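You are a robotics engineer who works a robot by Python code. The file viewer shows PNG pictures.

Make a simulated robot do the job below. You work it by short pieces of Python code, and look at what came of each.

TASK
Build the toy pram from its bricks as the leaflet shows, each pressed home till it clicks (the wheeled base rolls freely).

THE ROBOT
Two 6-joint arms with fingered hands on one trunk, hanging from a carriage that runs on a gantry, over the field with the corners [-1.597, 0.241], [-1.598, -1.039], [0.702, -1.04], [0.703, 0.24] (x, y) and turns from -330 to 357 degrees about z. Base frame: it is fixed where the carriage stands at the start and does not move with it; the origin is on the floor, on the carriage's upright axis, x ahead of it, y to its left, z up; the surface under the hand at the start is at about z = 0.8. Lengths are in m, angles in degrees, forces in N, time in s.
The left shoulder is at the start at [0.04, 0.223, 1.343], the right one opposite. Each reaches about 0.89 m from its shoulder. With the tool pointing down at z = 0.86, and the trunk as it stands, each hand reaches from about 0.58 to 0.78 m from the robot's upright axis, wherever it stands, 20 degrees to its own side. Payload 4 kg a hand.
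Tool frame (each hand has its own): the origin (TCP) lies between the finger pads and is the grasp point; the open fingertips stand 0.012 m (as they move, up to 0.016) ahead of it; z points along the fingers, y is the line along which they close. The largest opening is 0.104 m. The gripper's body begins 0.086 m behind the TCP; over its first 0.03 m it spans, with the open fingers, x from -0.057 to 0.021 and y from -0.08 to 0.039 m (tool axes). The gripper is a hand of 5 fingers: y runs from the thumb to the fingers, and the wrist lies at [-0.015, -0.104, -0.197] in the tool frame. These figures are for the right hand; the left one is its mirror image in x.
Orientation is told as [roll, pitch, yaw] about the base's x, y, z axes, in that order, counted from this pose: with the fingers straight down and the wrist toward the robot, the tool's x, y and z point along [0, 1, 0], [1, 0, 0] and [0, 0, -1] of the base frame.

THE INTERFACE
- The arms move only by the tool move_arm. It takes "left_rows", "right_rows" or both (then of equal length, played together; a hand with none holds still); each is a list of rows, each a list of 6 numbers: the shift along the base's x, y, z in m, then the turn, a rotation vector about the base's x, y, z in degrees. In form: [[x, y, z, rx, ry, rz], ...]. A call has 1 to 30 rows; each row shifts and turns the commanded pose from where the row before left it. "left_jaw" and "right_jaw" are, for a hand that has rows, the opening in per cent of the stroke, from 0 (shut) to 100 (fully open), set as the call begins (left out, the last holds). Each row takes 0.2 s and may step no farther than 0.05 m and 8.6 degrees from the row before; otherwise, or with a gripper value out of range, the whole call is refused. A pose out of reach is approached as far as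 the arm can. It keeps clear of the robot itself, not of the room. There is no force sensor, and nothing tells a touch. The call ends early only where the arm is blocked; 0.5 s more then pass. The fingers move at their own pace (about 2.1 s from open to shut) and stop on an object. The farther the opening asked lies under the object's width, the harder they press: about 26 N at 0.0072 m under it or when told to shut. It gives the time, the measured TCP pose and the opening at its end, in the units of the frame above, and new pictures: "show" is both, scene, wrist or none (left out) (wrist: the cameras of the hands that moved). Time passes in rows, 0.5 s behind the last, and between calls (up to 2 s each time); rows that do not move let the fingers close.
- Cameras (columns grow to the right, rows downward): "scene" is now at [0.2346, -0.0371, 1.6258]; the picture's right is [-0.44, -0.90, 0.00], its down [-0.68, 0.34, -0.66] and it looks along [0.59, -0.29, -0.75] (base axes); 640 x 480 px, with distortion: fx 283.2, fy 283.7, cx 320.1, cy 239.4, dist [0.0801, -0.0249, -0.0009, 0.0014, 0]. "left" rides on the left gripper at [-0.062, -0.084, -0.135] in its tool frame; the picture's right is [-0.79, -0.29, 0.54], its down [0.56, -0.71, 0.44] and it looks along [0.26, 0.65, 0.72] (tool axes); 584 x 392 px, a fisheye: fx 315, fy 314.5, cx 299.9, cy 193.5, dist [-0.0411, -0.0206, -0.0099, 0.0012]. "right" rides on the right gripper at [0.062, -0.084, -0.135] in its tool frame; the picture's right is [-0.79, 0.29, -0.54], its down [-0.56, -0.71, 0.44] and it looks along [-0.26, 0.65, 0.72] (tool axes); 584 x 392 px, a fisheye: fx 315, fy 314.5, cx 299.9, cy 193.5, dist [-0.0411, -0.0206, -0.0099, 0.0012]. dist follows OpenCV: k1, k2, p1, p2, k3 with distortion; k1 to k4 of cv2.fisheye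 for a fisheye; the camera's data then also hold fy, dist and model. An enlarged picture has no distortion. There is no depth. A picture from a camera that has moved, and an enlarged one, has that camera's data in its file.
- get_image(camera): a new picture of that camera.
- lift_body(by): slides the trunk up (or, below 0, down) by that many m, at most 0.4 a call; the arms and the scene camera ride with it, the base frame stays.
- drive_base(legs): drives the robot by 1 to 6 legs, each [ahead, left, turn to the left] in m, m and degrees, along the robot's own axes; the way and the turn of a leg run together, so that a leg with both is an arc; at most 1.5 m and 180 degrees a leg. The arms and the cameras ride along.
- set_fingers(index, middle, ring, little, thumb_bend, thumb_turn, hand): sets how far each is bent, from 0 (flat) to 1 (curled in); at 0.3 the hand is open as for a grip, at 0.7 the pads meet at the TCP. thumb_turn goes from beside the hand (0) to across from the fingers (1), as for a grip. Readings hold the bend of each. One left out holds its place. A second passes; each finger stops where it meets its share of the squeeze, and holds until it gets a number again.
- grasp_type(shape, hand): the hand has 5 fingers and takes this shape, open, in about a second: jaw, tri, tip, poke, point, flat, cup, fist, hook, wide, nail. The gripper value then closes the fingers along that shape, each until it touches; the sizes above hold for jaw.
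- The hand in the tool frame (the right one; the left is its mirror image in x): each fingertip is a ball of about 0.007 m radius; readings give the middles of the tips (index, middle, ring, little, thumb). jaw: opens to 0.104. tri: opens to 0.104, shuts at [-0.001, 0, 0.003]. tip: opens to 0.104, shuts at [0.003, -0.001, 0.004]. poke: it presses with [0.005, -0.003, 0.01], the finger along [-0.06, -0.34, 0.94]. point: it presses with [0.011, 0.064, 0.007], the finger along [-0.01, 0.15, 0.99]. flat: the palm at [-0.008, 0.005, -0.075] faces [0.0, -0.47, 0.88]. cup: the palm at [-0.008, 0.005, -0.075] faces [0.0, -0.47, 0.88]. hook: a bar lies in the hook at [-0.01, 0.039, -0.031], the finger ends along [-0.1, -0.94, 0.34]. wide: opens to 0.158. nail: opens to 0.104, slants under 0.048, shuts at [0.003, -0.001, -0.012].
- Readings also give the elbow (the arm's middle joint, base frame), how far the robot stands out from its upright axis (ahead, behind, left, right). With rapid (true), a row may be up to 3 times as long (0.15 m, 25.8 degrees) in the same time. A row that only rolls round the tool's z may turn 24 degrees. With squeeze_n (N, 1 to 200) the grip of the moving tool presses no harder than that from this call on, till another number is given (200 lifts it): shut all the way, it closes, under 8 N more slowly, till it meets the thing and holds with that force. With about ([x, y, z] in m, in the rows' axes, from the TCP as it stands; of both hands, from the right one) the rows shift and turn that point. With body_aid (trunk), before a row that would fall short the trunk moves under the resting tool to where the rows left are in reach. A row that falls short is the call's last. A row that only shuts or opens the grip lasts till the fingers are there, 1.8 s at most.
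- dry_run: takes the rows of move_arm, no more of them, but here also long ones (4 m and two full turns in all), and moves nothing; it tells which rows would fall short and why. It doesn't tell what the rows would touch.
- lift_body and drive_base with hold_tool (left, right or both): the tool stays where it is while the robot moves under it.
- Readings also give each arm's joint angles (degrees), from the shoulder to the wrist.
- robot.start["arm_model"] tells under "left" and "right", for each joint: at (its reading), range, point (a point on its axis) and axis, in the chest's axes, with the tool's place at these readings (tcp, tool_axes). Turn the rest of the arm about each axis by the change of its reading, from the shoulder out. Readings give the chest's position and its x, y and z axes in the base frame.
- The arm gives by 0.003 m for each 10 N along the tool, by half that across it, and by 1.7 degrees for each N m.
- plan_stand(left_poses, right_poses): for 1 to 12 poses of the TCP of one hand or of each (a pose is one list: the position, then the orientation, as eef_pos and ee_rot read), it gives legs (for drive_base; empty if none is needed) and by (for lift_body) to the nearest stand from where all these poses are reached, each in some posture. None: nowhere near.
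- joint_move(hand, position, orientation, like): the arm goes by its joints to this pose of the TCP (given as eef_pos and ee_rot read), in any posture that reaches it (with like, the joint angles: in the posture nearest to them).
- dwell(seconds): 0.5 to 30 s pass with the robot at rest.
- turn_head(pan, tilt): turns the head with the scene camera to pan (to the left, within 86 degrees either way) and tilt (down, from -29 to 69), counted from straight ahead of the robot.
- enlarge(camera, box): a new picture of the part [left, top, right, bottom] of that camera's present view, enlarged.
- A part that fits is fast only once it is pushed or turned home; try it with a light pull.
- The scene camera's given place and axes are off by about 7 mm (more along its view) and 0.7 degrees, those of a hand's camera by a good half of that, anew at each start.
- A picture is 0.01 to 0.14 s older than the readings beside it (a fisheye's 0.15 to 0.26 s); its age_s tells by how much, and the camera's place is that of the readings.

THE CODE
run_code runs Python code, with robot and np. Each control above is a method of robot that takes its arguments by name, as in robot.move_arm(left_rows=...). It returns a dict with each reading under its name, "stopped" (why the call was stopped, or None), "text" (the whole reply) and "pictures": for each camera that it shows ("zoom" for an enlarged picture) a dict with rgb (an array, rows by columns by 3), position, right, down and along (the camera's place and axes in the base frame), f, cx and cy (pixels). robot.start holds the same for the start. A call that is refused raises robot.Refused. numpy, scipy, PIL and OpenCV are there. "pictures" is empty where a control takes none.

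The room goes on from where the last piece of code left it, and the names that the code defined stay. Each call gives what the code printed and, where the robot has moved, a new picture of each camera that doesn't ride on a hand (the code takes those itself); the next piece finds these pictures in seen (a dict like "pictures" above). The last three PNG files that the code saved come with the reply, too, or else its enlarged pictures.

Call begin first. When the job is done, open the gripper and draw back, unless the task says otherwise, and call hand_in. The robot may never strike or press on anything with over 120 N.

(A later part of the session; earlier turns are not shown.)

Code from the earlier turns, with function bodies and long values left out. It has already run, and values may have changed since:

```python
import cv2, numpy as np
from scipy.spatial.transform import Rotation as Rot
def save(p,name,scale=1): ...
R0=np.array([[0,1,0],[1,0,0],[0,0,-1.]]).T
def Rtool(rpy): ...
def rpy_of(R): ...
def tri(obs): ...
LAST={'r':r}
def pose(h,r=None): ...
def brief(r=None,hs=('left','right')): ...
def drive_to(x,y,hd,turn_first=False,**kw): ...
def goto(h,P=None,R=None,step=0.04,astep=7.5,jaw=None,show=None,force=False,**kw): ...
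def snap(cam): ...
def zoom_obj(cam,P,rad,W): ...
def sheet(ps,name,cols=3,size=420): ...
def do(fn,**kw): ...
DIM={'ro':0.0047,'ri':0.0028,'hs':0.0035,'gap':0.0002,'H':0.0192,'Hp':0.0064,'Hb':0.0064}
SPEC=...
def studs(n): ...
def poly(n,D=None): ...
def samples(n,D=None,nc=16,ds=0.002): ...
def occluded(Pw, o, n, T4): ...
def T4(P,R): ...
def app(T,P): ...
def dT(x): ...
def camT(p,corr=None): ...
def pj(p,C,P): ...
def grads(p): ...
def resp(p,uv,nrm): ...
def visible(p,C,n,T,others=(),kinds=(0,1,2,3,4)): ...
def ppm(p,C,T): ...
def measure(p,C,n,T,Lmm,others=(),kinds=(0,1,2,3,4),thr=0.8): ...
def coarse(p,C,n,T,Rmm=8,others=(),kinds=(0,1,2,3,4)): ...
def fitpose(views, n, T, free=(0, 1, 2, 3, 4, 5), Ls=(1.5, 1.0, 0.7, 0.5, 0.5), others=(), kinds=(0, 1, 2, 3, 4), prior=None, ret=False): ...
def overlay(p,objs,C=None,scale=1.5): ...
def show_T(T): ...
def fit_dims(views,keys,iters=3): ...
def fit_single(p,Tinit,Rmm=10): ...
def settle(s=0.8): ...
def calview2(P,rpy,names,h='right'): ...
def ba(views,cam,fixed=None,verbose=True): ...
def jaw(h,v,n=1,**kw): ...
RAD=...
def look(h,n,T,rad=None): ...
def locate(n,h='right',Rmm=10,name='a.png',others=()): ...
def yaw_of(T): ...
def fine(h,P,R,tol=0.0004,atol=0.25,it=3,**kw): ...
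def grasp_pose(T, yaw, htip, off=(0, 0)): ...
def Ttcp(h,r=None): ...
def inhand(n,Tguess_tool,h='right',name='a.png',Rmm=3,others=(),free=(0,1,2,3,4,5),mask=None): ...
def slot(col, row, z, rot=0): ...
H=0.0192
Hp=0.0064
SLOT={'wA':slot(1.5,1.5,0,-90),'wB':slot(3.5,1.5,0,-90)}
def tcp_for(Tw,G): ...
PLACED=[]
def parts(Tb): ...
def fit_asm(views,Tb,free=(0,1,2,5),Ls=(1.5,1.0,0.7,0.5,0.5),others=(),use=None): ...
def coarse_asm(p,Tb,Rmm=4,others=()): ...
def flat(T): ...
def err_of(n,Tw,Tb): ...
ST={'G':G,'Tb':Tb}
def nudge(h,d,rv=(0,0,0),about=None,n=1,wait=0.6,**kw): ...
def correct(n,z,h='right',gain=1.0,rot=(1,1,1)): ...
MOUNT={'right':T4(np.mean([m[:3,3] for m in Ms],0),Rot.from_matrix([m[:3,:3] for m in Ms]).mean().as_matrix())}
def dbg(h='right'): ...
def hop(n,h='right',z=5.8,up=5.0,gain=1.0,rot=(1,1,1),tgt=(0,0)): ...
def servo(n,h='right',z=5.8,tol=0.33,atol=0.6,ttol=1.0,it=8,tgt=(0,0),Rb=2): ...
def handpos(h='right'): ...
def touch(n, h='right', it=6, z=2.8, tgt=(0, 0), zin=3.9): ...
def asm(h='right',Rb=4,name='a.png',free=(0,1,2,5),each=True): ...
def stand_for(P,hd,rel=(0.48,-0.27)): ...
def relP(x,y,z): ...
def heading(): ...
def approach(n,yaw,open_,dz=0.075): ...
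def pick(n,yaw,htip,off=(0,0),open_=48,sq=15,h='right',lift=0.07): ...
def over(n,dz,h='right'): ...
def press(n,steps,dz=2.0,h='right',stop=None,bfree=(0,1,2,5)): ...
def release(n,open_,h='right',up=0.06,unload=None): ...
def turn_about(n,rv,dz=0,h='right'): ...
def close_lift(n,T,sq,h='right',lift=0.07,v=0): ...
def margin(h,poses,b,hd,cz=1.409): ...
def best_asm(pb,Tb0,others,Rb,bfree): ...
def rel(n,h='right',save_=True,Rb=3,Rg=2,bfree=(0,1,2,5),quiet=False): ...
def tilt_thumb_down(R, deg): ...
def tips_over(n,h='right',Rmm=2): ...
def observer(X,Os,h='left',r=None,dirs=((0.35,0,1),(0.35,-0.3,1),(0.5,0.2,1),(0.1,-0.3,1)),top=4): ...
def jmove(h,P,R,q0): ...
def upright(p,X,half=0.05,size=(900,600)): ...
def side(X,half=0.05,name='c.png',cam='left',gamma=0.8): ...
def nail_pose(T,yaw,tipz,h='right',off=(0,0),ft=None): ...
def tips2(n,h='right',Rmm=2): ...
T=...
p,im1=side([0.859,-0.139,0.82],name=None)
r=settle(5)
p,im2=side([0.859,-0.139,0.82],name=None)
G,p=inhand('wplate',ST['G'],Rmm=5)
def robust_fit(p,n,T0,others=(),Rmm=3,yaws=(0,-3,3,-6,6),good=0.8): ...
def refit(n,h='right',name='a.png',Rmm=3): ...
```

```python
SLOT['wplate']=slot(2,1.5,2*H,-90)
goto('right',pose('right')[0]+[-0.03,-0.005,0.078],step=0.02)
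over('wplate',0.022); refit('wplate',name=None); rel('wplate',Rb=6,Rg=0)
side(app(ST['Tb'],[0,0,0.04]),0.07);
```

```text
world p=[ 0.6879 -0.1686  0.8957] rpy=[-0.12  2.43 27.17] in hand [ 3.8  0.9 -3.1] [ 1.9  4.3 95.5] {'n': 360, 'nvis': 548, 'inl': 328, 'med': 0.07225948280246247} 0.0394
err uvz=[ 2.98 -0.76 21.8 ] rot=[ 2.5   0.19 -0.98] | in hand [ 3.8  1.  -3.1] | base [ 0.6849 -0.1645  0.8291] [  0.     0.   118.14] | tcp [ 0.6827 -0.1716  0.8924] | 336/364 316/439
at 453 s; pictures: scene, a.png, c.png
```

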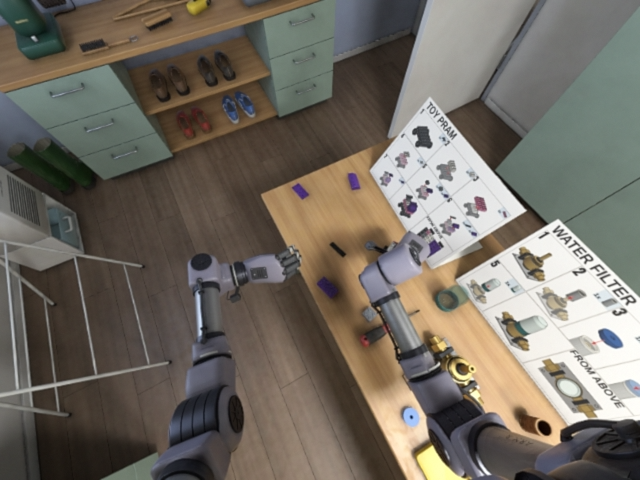

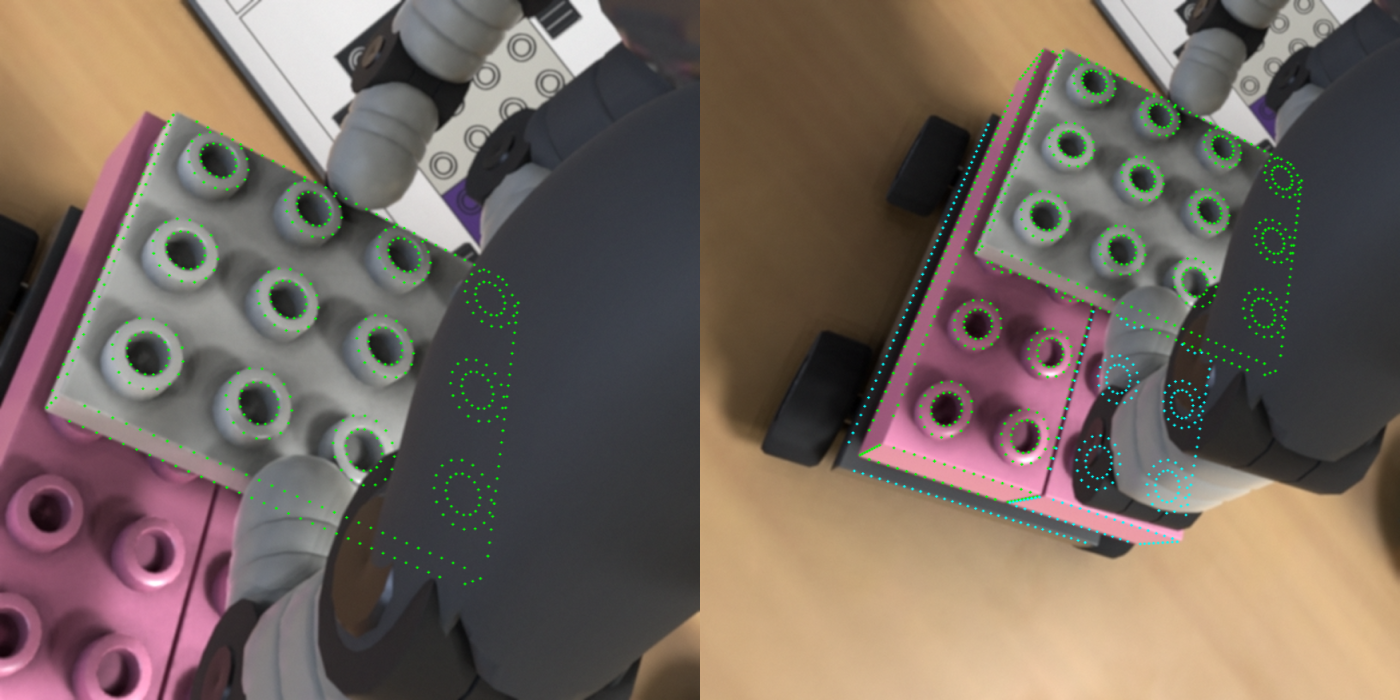

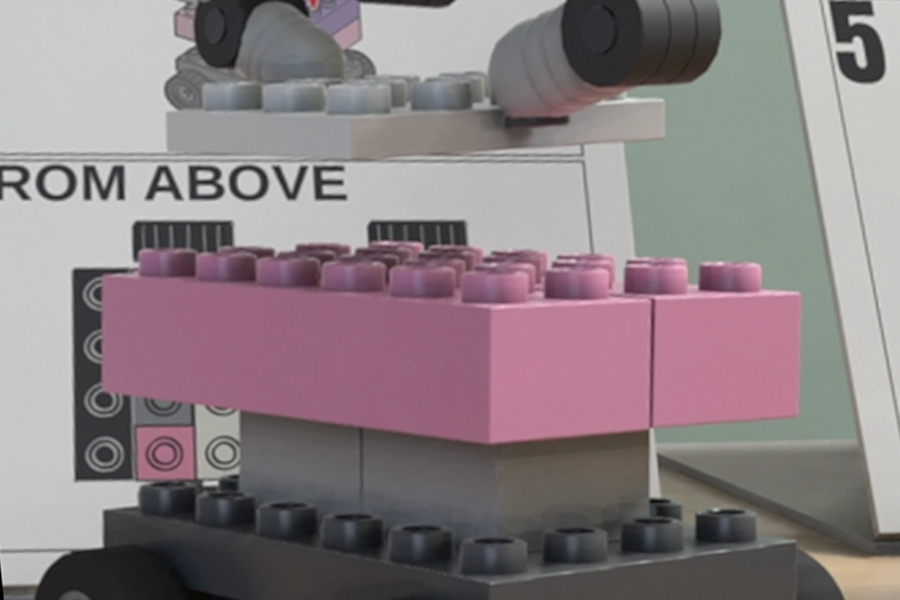

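```python
hop('wplate',z=7.5,up=0); rel('wplate',Rb=3,Rg=2)
side(app(ST['Tb'],[0,0,0.045]),0.06);
```

```text
err uvz=[ 0.84 -0.19  7.02] rot=[0.18 0.1  0.72] | in hand [ 3.4  1.  -3.1] | base [ 0.6857 -0.1636  0.8285] [  0.     0.   118.25] | tcp [ 0.685  -0.1724  0.8762] | 347/372 336/494
at 455 s; pictures: scene, a.png, c.png
```

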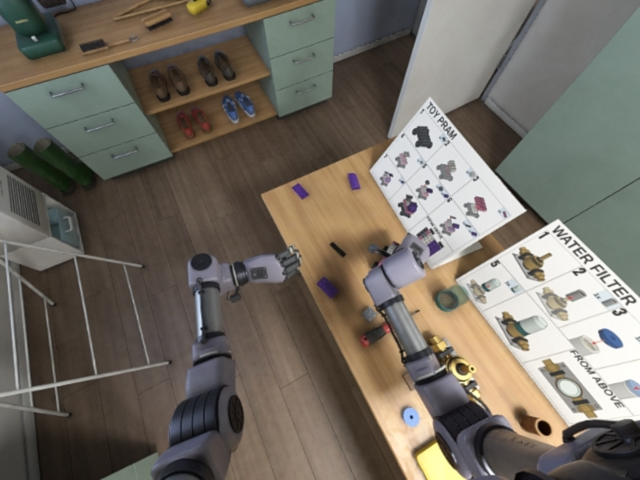

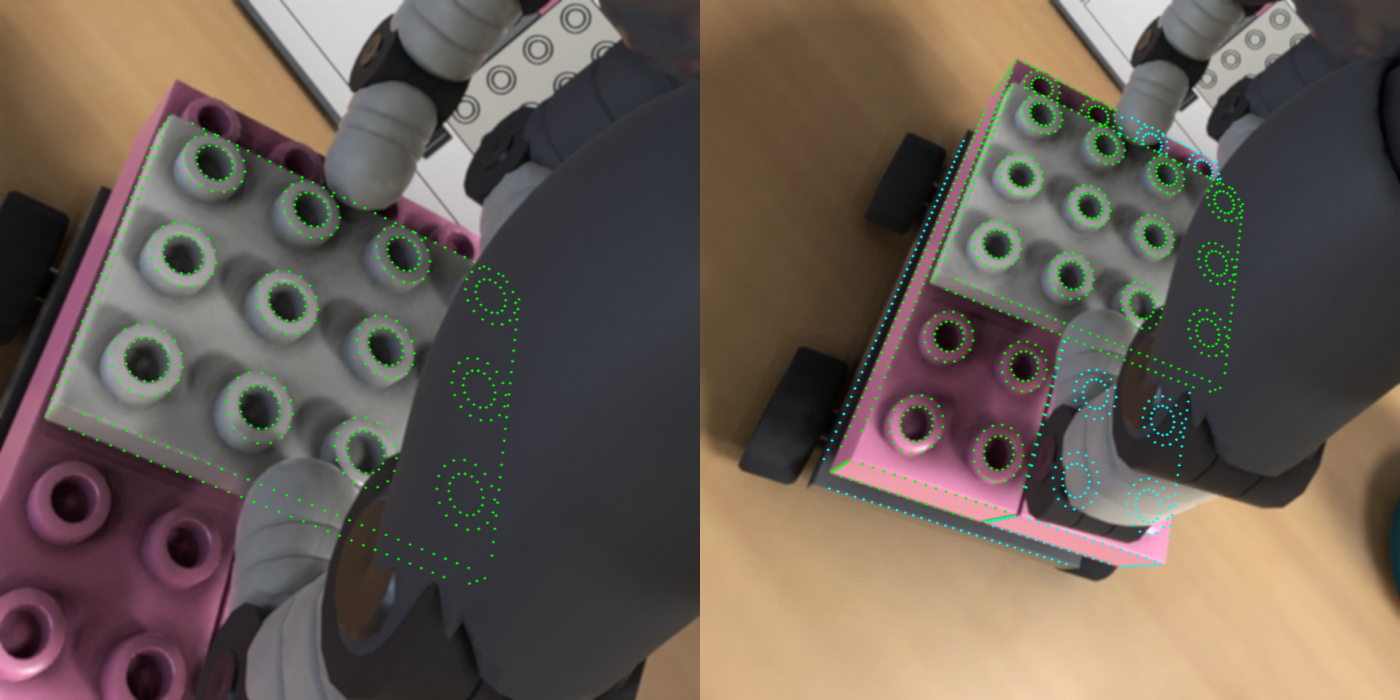

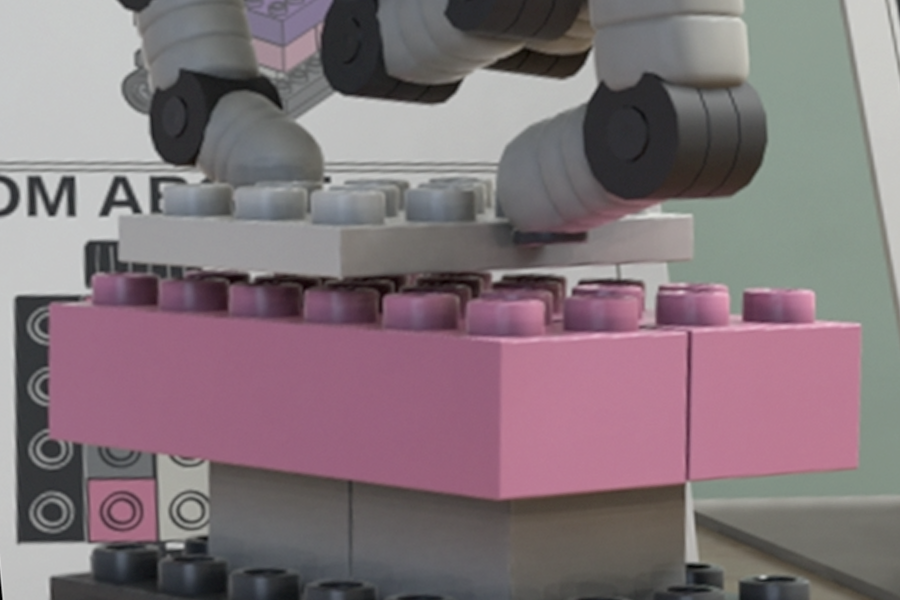

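```python
ST.pop('zc',None)
print(touch('wplate',it=3,zin=3.9))
side(app(ST['Tb'],[0,0,0.045]),0.06);
```

```text
err uvz=[-0.06  0.04  3.74] rot=[-0.12  0.12  0.06] | in hand [ 3.4  1.  -3.2] | base [ 0.6856 -0.1648  0.8304] [  0.     0.   118.34] | tcp [ 0.6847 -0.1734  0.8741] | 347/370 329/515
True
at 457 s; pictures: scene, a.png, c.png
```

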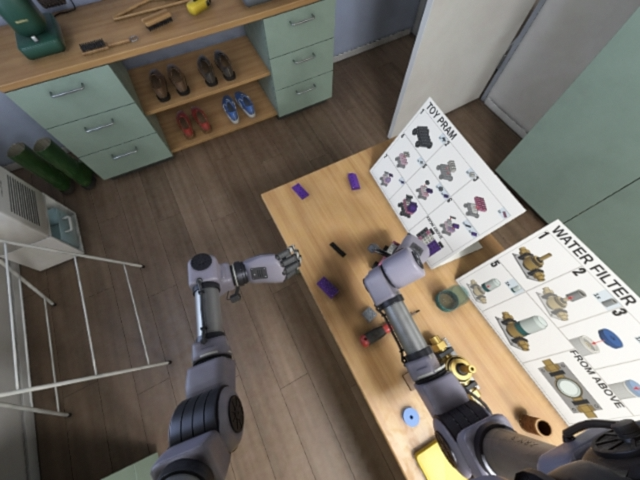

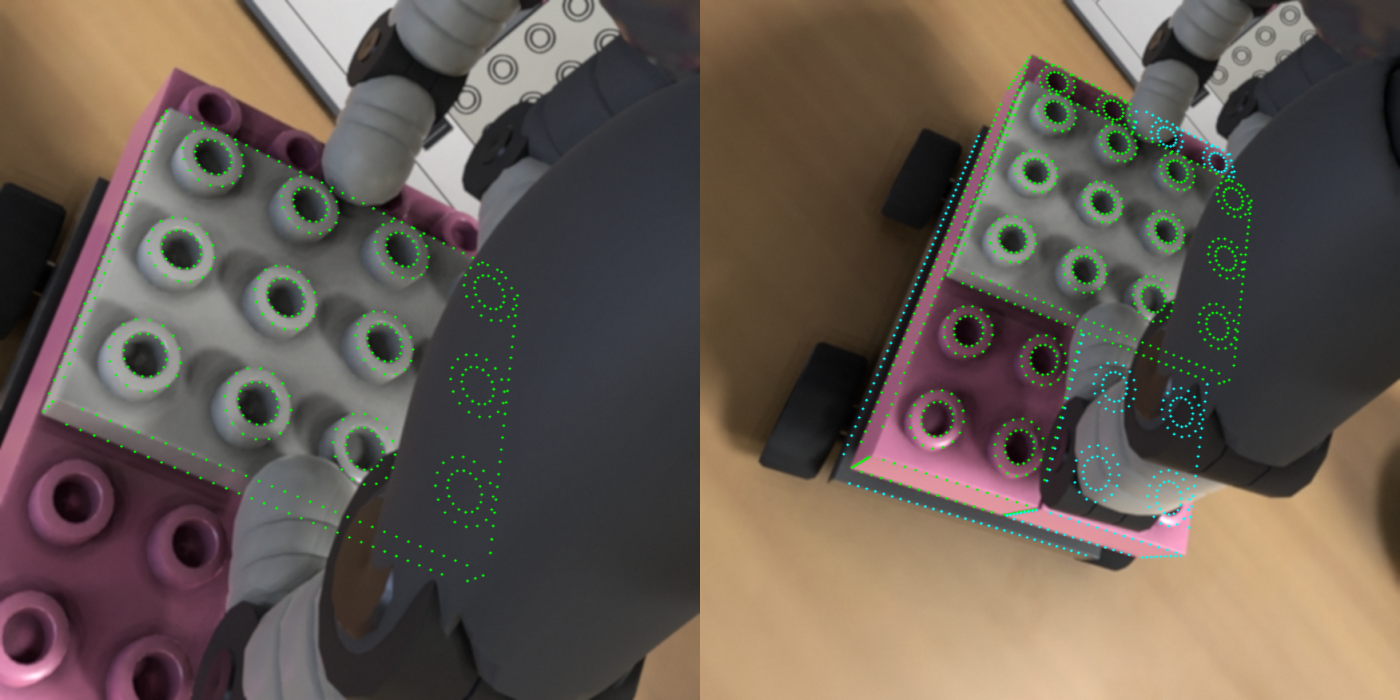

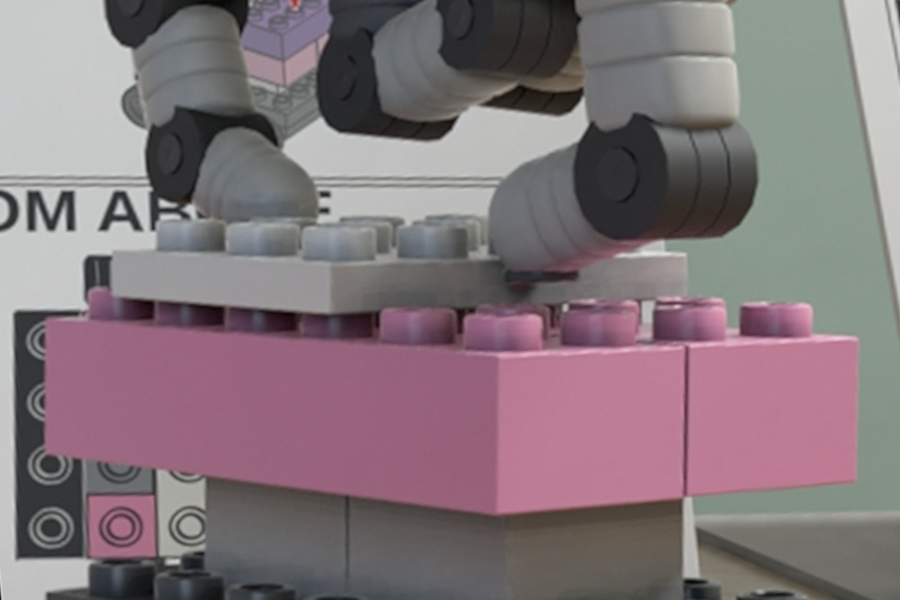

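```python
press('wplate',2,dz=1.5)
nudge('right',[0,0,0.003]); r=jaw('right',47,1); r=jaw('right',47,2); print(r['right_grip_width'])
goto('right',pose('right')[0]+[0,0,0.04],step=0.006); settle()
def part_err(n,h='right',Rb=5,name='a.png'):
    # pose of a loose or seated part n against the rest of the pram
    was=n in PLACED
    if was: PLACED.remove(n)
    W=snap(h); Tb=flat(ST['Tb']); top=SLOT[n][2,3]
    pb=zoom_obj(h,app(Tb,[0,0,0.006+top*0.8]),0.068+top*0.2,W)
    T=Tb@SLOT[n]; T[2,3]+=ST.get('ez',0)/1000
    Tb,i2=best_asm(pb,Tb,[(n,T)],Rb,(0,1,2,5)); T=Tb@SLOT[n]; T[2,3]+=ST.get('ez',0)/1000
    oth=[(m,Tm) for m,Tm in parts(Tb) if m!='base' and Tm[2,3]+DIM[SPEC[m][2]]>T[2,3]+0.002]
    T,i1=robust_fit(pb,n,T,oth); ST['Tb']=Tb; e=err_of(n,T,Tb); ST['ez']=e[2]
    print(f"{n} uvz={e[:3].round(2)} rot={e[3:].round(2)} base {Tb[:3,3].round(4)} {yaw_of(Tb):.2f} | {i1['inl']}/{i1['n']} {i2['inl']}/{i2['n']}")
    if name: save(overlay(pb,[(n,T)]+parts(Tb),scale=1.3),name)
    if was: PLACED.append(n)
    return e
ST['ez']=3.5; part_err('wplate')
side(app(ST['Tb'],[0,0,0.045]),0.06);
```

```text
zc 1.3 err uvz=[-0.09 -0.04  3.66] rot=[-0.14  0.05  0.12] | in hand [ 3.4  0.9 -3.4] | base [ 0.6858 -0.1653  0.8304] [  0.     0.   118.29] | tcp [ 0.6862 -0.1738  0.8727] | 347/371 299/480
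zc -0.2 err uvz=[-0.05  0.05  3.62] rot=[-0.25 -0.01  0.07] | in hand [ 3.4  0.7 -3.9] | base [ 0.6852 -0.1661  0.8276] [  0.     0.   118.35] | tcp [ 0.6856 -0.1747  0.8728] | 339/364 321/496
0.0483
wplate uvz=[-0.17  0.03  3.39] rot=[-0.18  0.36  0.06] base [ 0.685  -0.1652  0.829 ] 117.87 | 368/431 451/619
at 465 s; pictures: scene, a.png, c.png
```

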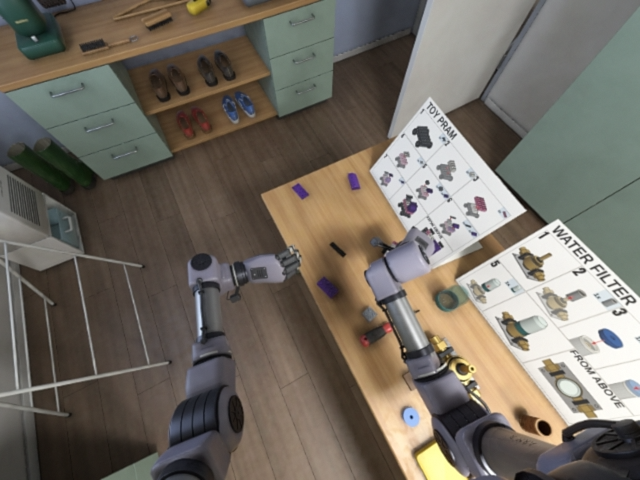

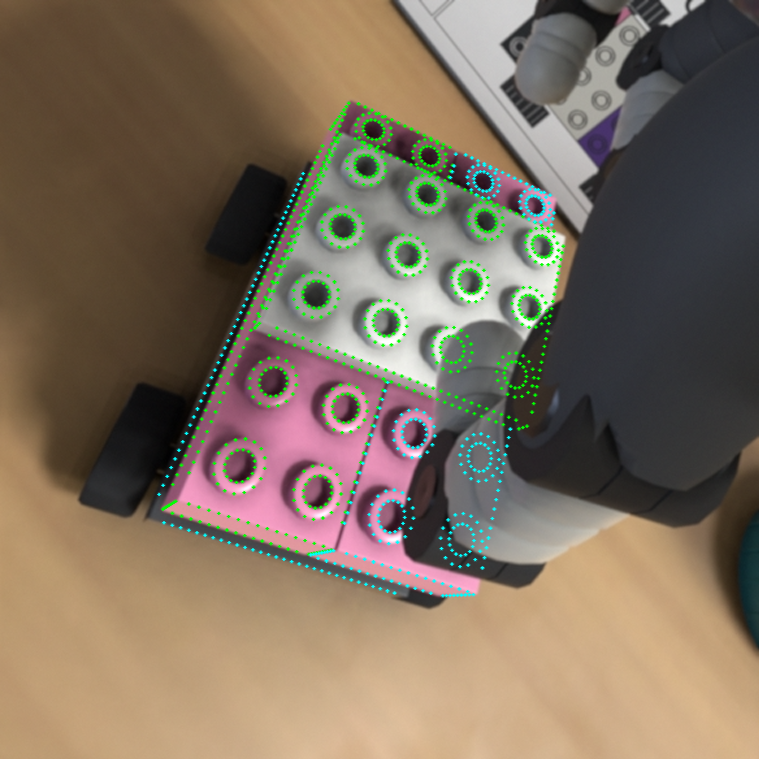

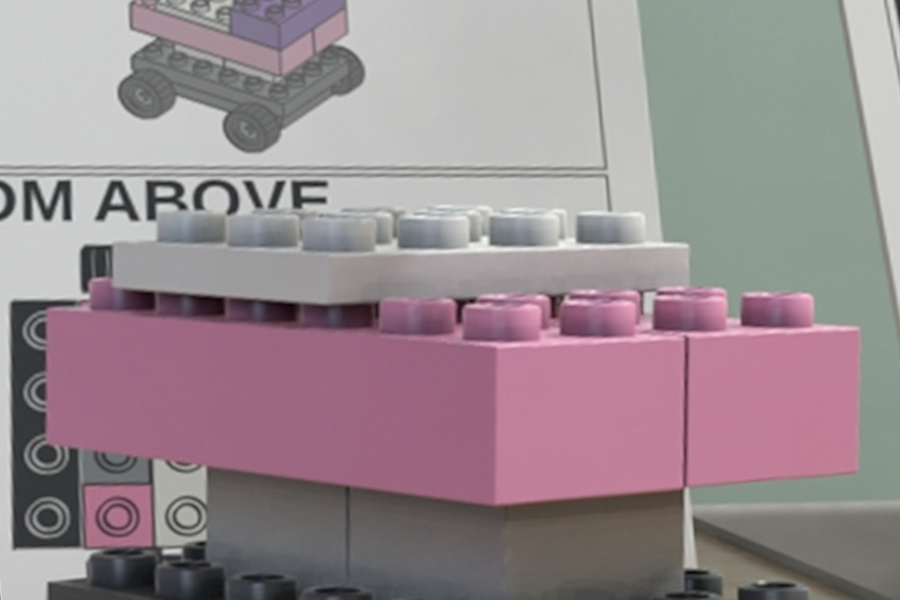

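```python
goto('right',pose('right')[0]+[0,0,0.025])
do('grasp_type',shape='tri',hand='right'); jaw('right',17,1,squeeze_n=200); r=settle(0.6)
ft=np.array(r['right_fingertips'])[[0,1,4]]; print(ft*1000)
def press_pose(Tb,u,v,ztop,yaw,ft,w):
    # put the weighted middle of the tips over (u,v) of the pram, balls just touching height ztop (camera-based z)
    R=Rtool([0,0,yaw]); c=app(Tb,[u,v,ztop+0.007-0.0024]); return c-R@(np.array(w)@ft),R
yawv=yaw_of(ST['Tb'])-90
ztop=DIM['Hb']+2*H+0.0035+Hp+0.0045
Pp,Rp=press_pose(ST['Tb'],-0.008,0,ztop,yawv,ft,[0.25,0.25,0.5]); Rp=tilt_thumb_down(Rp,1.0)
goto('right',Pp+[0,0,0.03],Rp); settle(); ST['ez']=3.4; part_err('wplate')
Pp,_=press_pose(ST['Tb'],-0.008,0,ztop,yawv,ft,[0.25,0.25,0.5])
goto('right',Pp+[0,0,0.002],Rp,step=0.006); settle()
side(app(ST['Tb'],[0,0,0.055]),0.06);
```

```text
[[  7.4  16.6   4.5]
 [-10.1  15.8   3.1]
 [  0.8 -16.5   2.7]]
wplate uvz=[-0.17 -0.17  3.3 ] rot=[-0.13  0.59 -0.13] base [ 0.6858 -0.1637  0.8292] 117.96 | 383/444 510/613
at 476 s; pictures: scene, a.png, c.png
```

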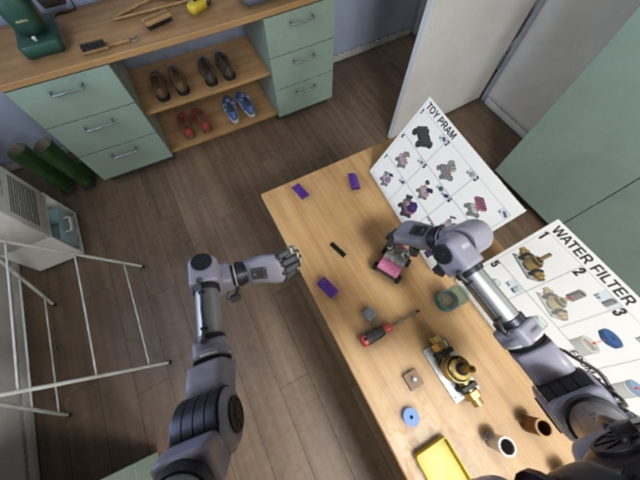

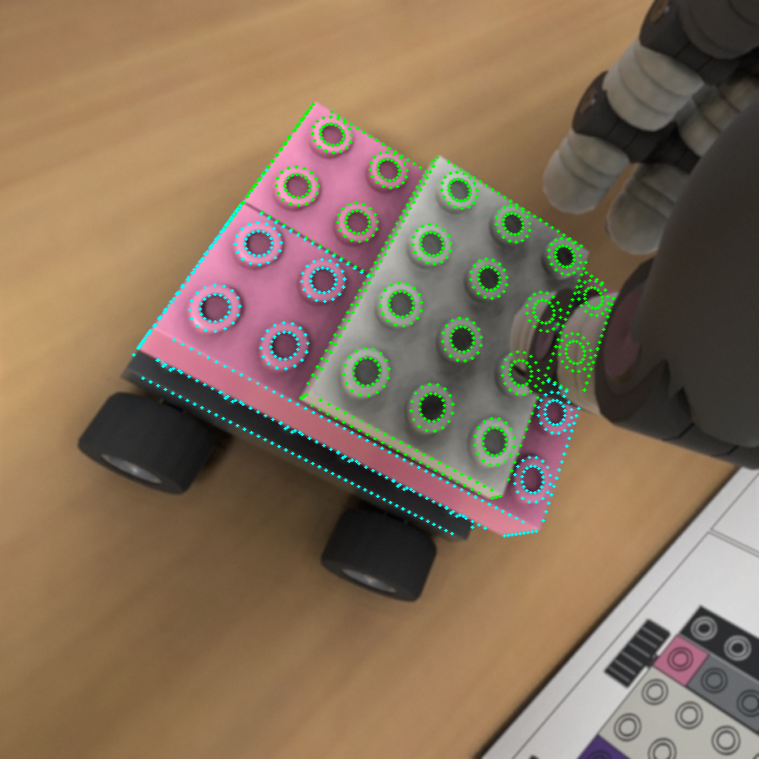

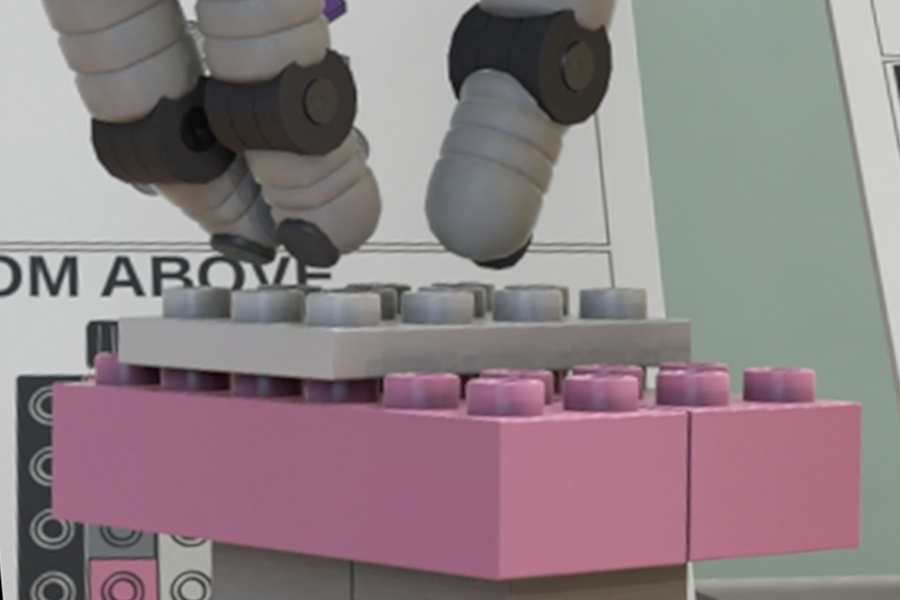

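```python
Z0={'z':pose('right')[0][2],'cmd':0}
def push(dz,n=1,h='right',X=None,half=0.06):
    ims=[]
    for i in range(n):
        r=nudge(h,[0,0,-dz/1000],n=2); Z0['cmd']+=dz; moved=(Z0['z']-pose(h)[0][2])*1000
        print('cmd %.1f moved %.1f ~F %.0f'%(Z0['cmd'],moved,(Z0['cmd']-moved)/0.3),r[h+'_eef_pos'],r[h+'_ee_rot'],(np.array(r[h+'_fingertips'])[[0,1,4]].ravel()*1000).round(1))
        ims.append(side(app(ST['Tb'],[0,0,0.05]) if X is None else X,half,name=None)[1][100:500])
    save(np.vstack(ims[-3:]),'c.png')
push(4,4)
```

```text
cmd 4.0 moved 3.6 ~F 1 [0.6893, -0.1706, 0.8949] [0.2, -0.9, 27.9] [  7.4  16.6   4.5 -10.1  15.8   3.1   0.8 -16.5   2.7]
cmd 8.0 moved 3.4 ~F 15 [0.6897, -0.1715, 0.8951] [-0.1, -0.9, 28.0] [  6.5  16.1   4.2  -9.9  15.4   3.8   0.8 -16.5   2.7]
cmd 12.0 moved 5.9 ~F 20 [0.6913, -0.173, 0.8926] [-0.2, -1.0, 28.0] [  6.5  16.1   4.2 -10.5  16.2   2.6   0.8 -16.5   2.7]
cmd 16.0 moved 5.4 ~F 35 [0.6918, -0.1734, 0.8931] [-0.4, -1.0, 28.0] [  7.1  16.1   4.2 -11.   14.6   2.8   0.3 -17.6   1.1]
at 482 s; pictures: scene, c.png
```

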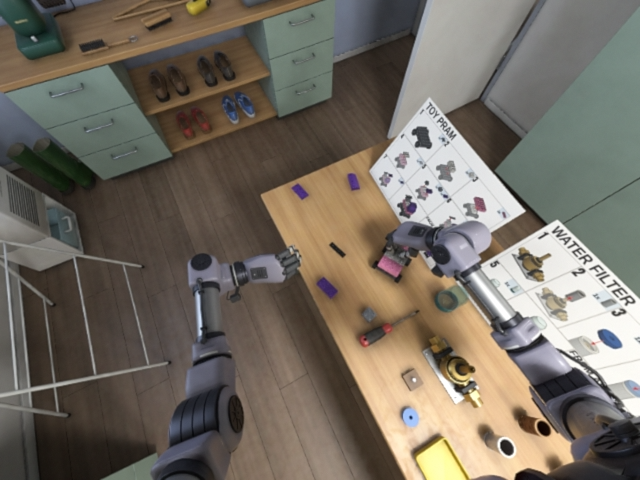

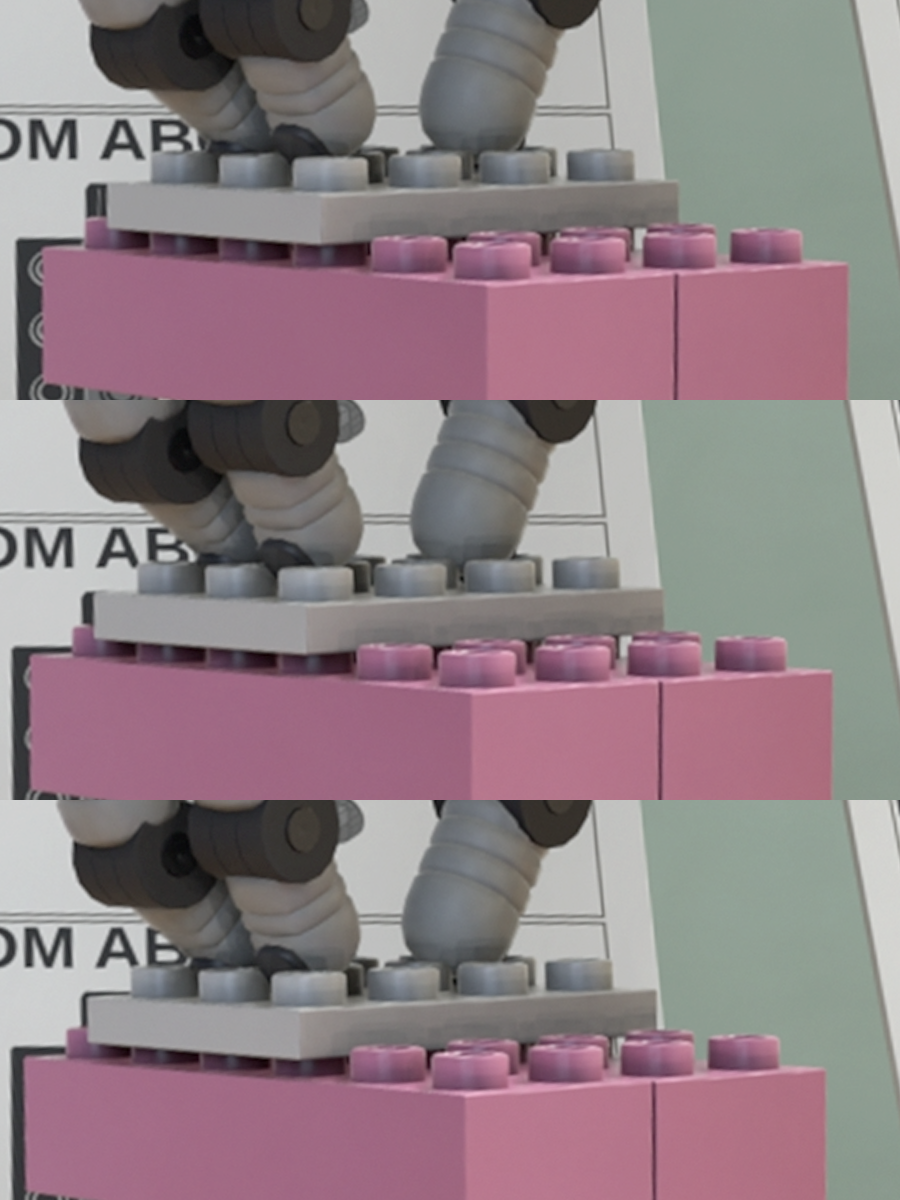

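```python
push(3,3)
```

```text
cmd 19.0 moved 10.3 ~F 29 [0.6903, -0.1743, 0.8882] [-0.4, -0.6, 28.0] [  7.   13.5   3.9 -10.2  11.7   2.1  -1.  -15.    1.8]
cmd 22.0 moved 9.6 ~F 41 [0.6927, -0.1757, 0.8889] [-0.5, -0.5, 27.8] [  6.7  12.1   3.2  -9.8  12.    3.9  -1.6 -13.7   2.4]
cmd 25.0 moved 9.2 ~F 53 [0.6913, -0.1746, 0.8893] [-0.4, -0.4, 28.0] [  6.7  12.1   3.2 -10.5  13.9   2.6   0.  -14.9   2. ]
at 487 s; pictures: scene, c.png
```

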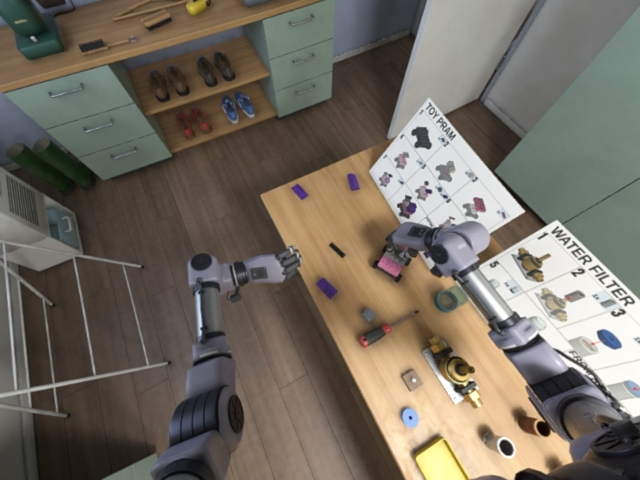

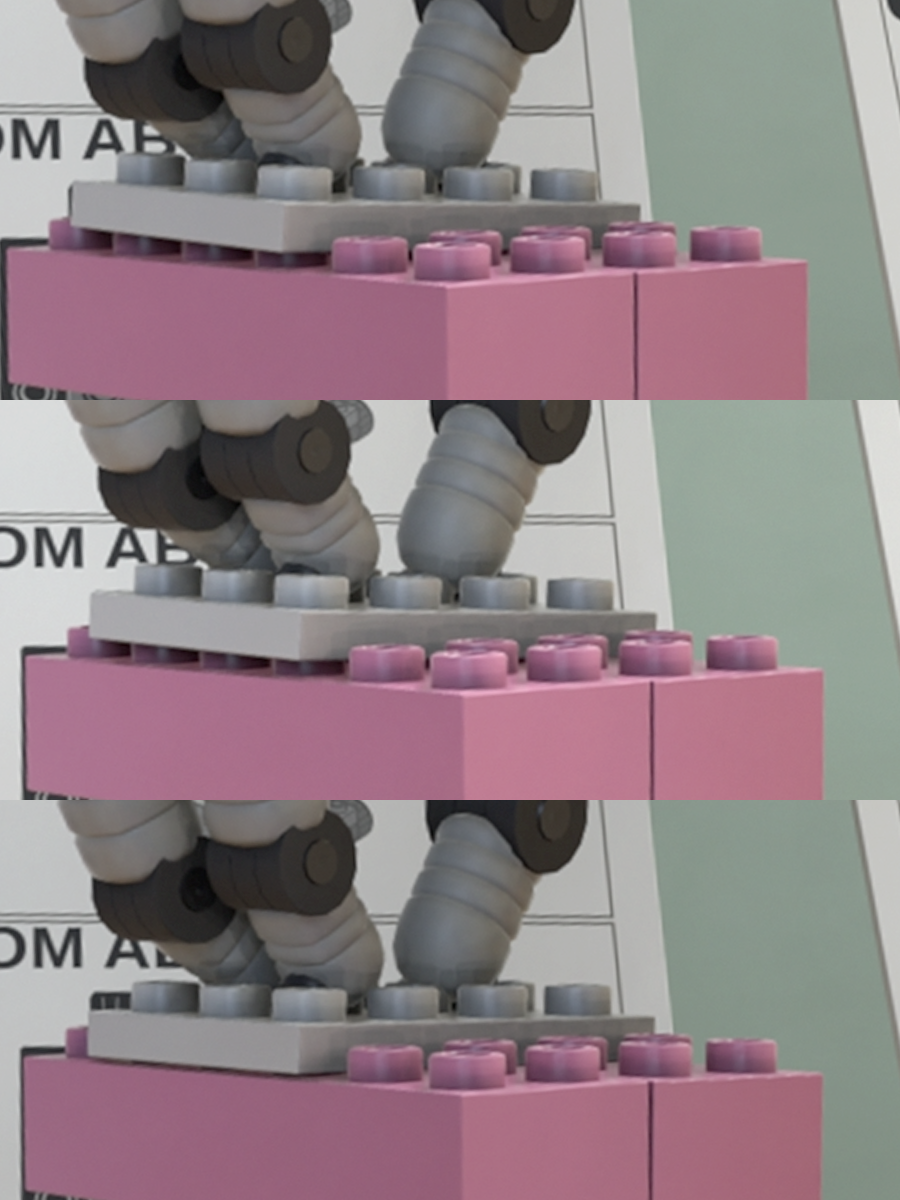

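```python
push(2.5,2)
```

```text
cmd 27.5 moved 11.8 ~F 52 [0.6929, -0.176, 0.8867] [-0.5, -0.5, 27.8] [  6.7  12.1   3.2 -10.   11.6   1.9  -1.1 -14.9   1.3]
cmd 30.0 moved 10.6 ~F 65 [0.6926, -0.1754, 0.8879] [-0.6, -0.5, 27.8] [  6.7  12.1   3.2 -10.5  11.2   2.1  -1.1 -14.9   1.3]
at 490 s; pictures: scene, c.png
```

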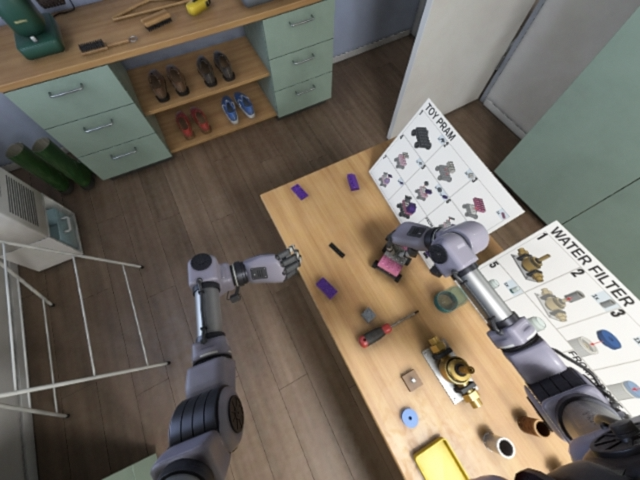

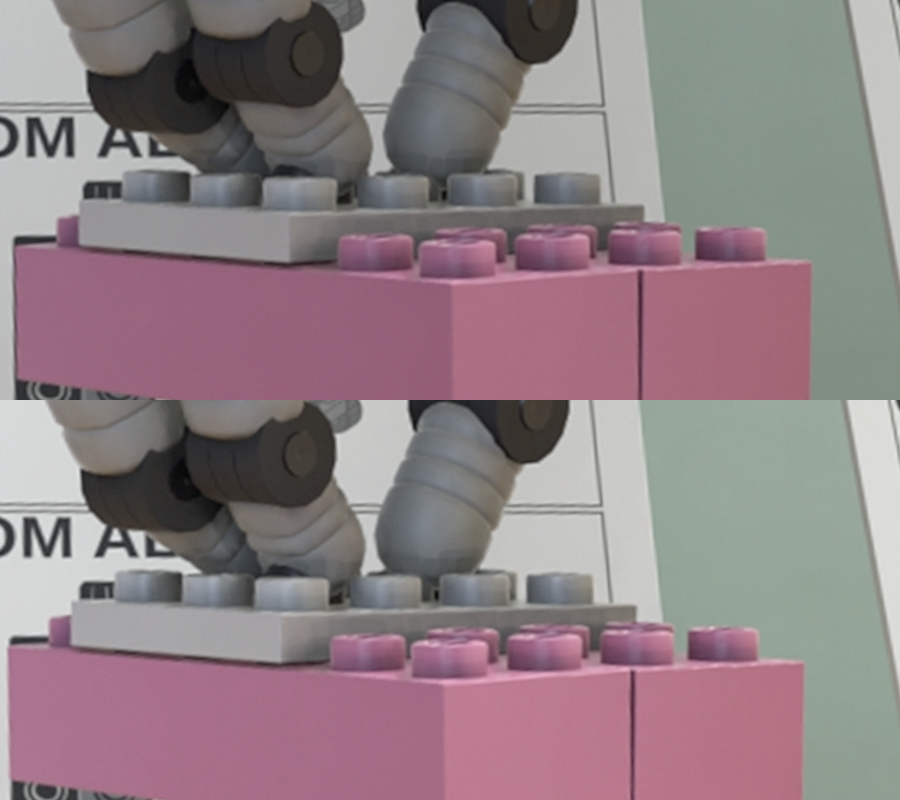

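```python
nudge('right',[0,0,0.03],n=8); goto('right',pose('right')[0]+[0,0,0.025]); settle()
ST['ez']=0; part_err('wplate',Rb=8)
side(app(ST['Tb'],[0,0,0.04]),0.055);
```

```text
wplate uvz=[-0.1  -0.25  0.12] rot=[-0.42  0.48 -0.06] base [ 0.6855 -0.1638  0.8295] 118.12 | 355/445 507/649
at 494 s; pictures: scene, a.png, c.png
```

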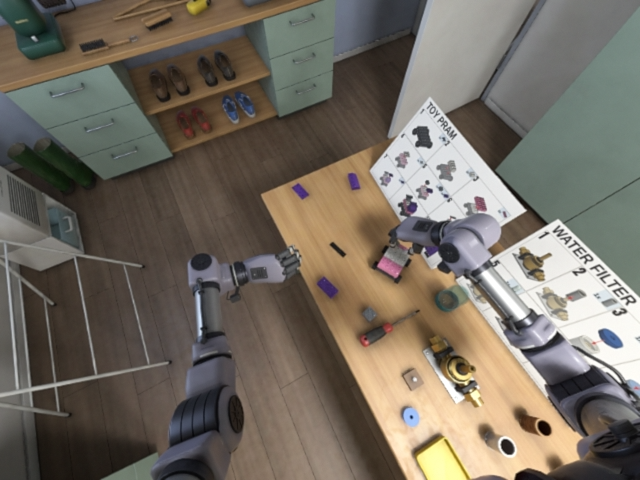

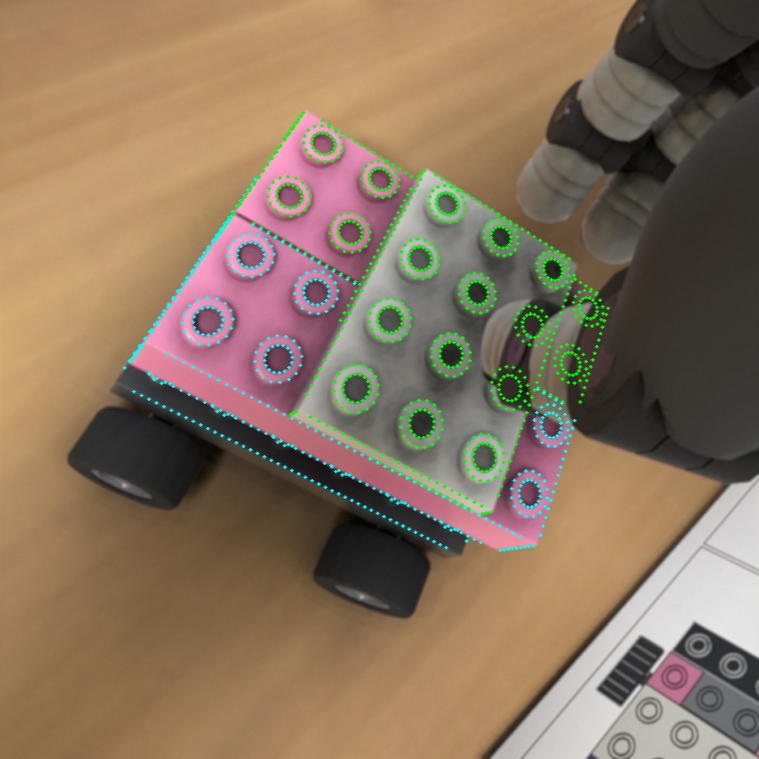

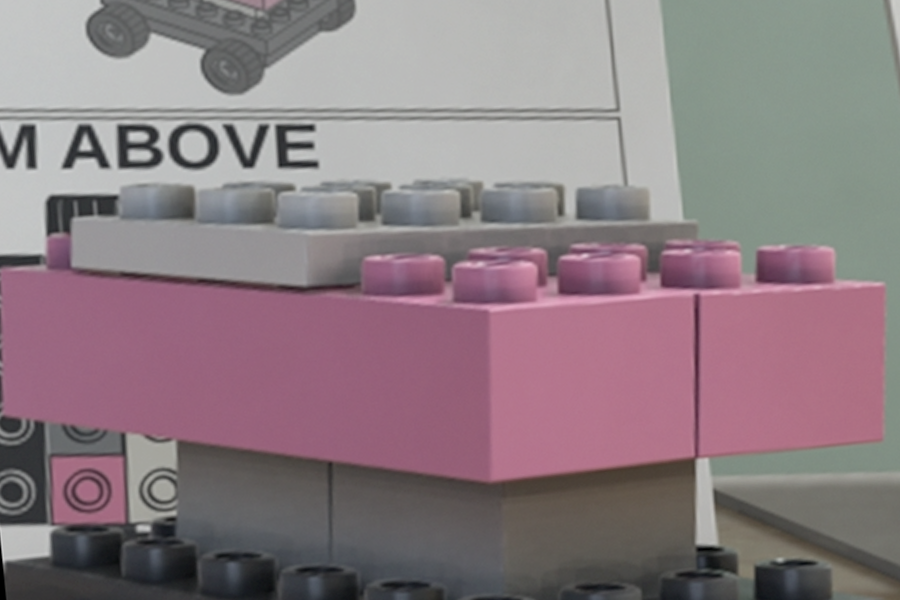

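```python
jaw('right',3,1); r=settle(0.6); ft=np.array(r['right_fingertips'])[[0,1,4]]; print(ft*1000)
ztop=DIM['Hb']+2*H+Hp+0.0045
Pp,Rp=press_pose(ST['Tb'],-0.008,-0.014,ztop,yaw_of(ST['Tb'])-90,ft,[0.25,0.25,0.5])
goto('right',Pp+[0,0,0.012],Rp); goto('right',Pp+[0,0,0.002],Rp,step=0.005); settle()
Z0={'z':pose('right')[0][2],'cmd':0}
push(5,1); push(4,3)
```

```text
[[  6.5   9.    4.2]
 [-10.3   8.5   2.8]
 [  0.3 -10.5   2.7]]
cmd 5.0 moved 4.2 ~F 3 [0.7021, -0.1606, 0.8924] [-0.1, 0.3, 28.4] [  6.5   9.    4.2 -10.3   8.5   2.8   0.3 -10.5   2.7]
cmd 9.0 moved 4.0 ~F 17 [0.7034, -0.1619, 0.8926] [-0.4, 0.1, 28.4] [  6.5   9.    4.2 -10.3   8.5   2.8  -0.8 -10.3   3.2]
cmd 13.0 moved 3.5 ~F 32 [0.7056, -0.1626, 0.8931] [-0.4, 0.2, 28.5] [  6.5   9.    4.2 -10.3   8.5   2.8  -0.8 -10.3   3.2]
cmd 17.0 moved 3.0 ~F 47 [0.7053, -0.1646, 0.8936] [-0.6, 0.4, 28.5] [  6.5   9.    4.2 -10.3   8.5   2.8   0.5  -9.8   4.3]
at 504 s; pictures: scene, c.png
```

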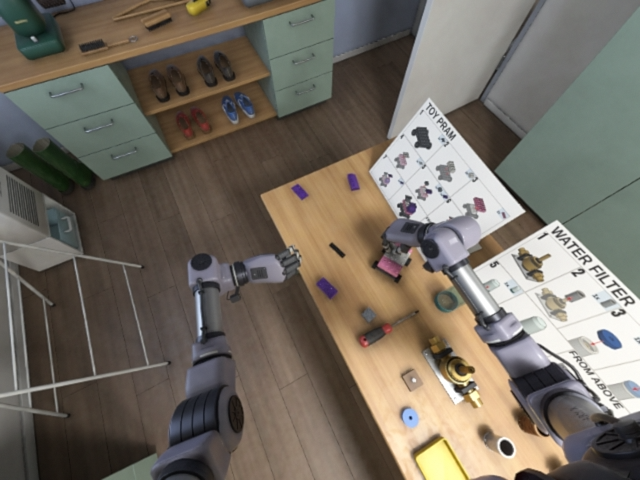

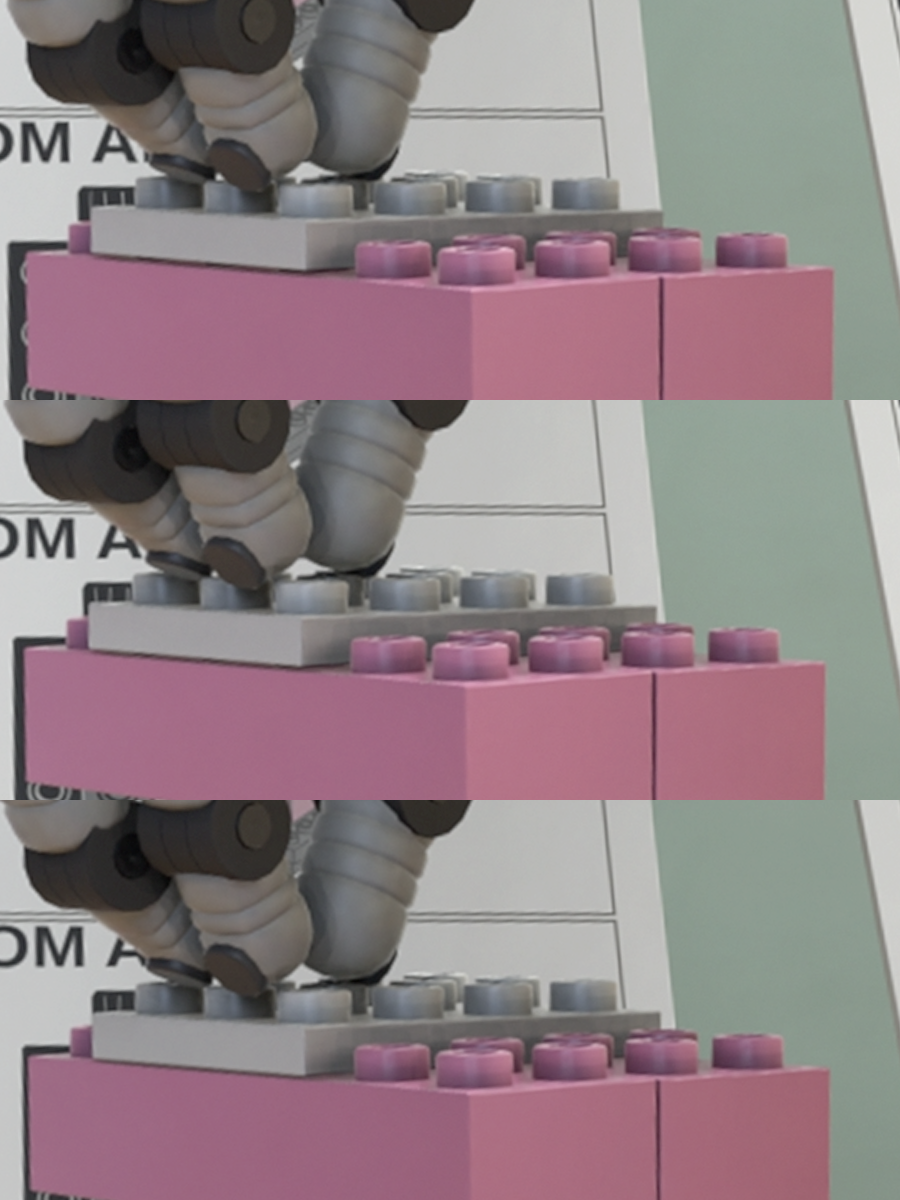

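```python
nudge('right',[0,0,0.02],n=6); goto('right',pose('right')[0]+[0,0,0.03]); settle()
ST['ez']=0; part_err('wplate',Rb=8)
side(app(ST['Tb'],[0,-0.01,0.045]),0.045);
```

```text
wplate uvz=[-0.   -0.07  0.25] rot=[ 0.48  0.24 -0.1 ] base [ 0.6845 -0.1609  0.8283] 118.07 | 393/472 483/669
at 508 s; pictures: scene, a.png, c.png
```

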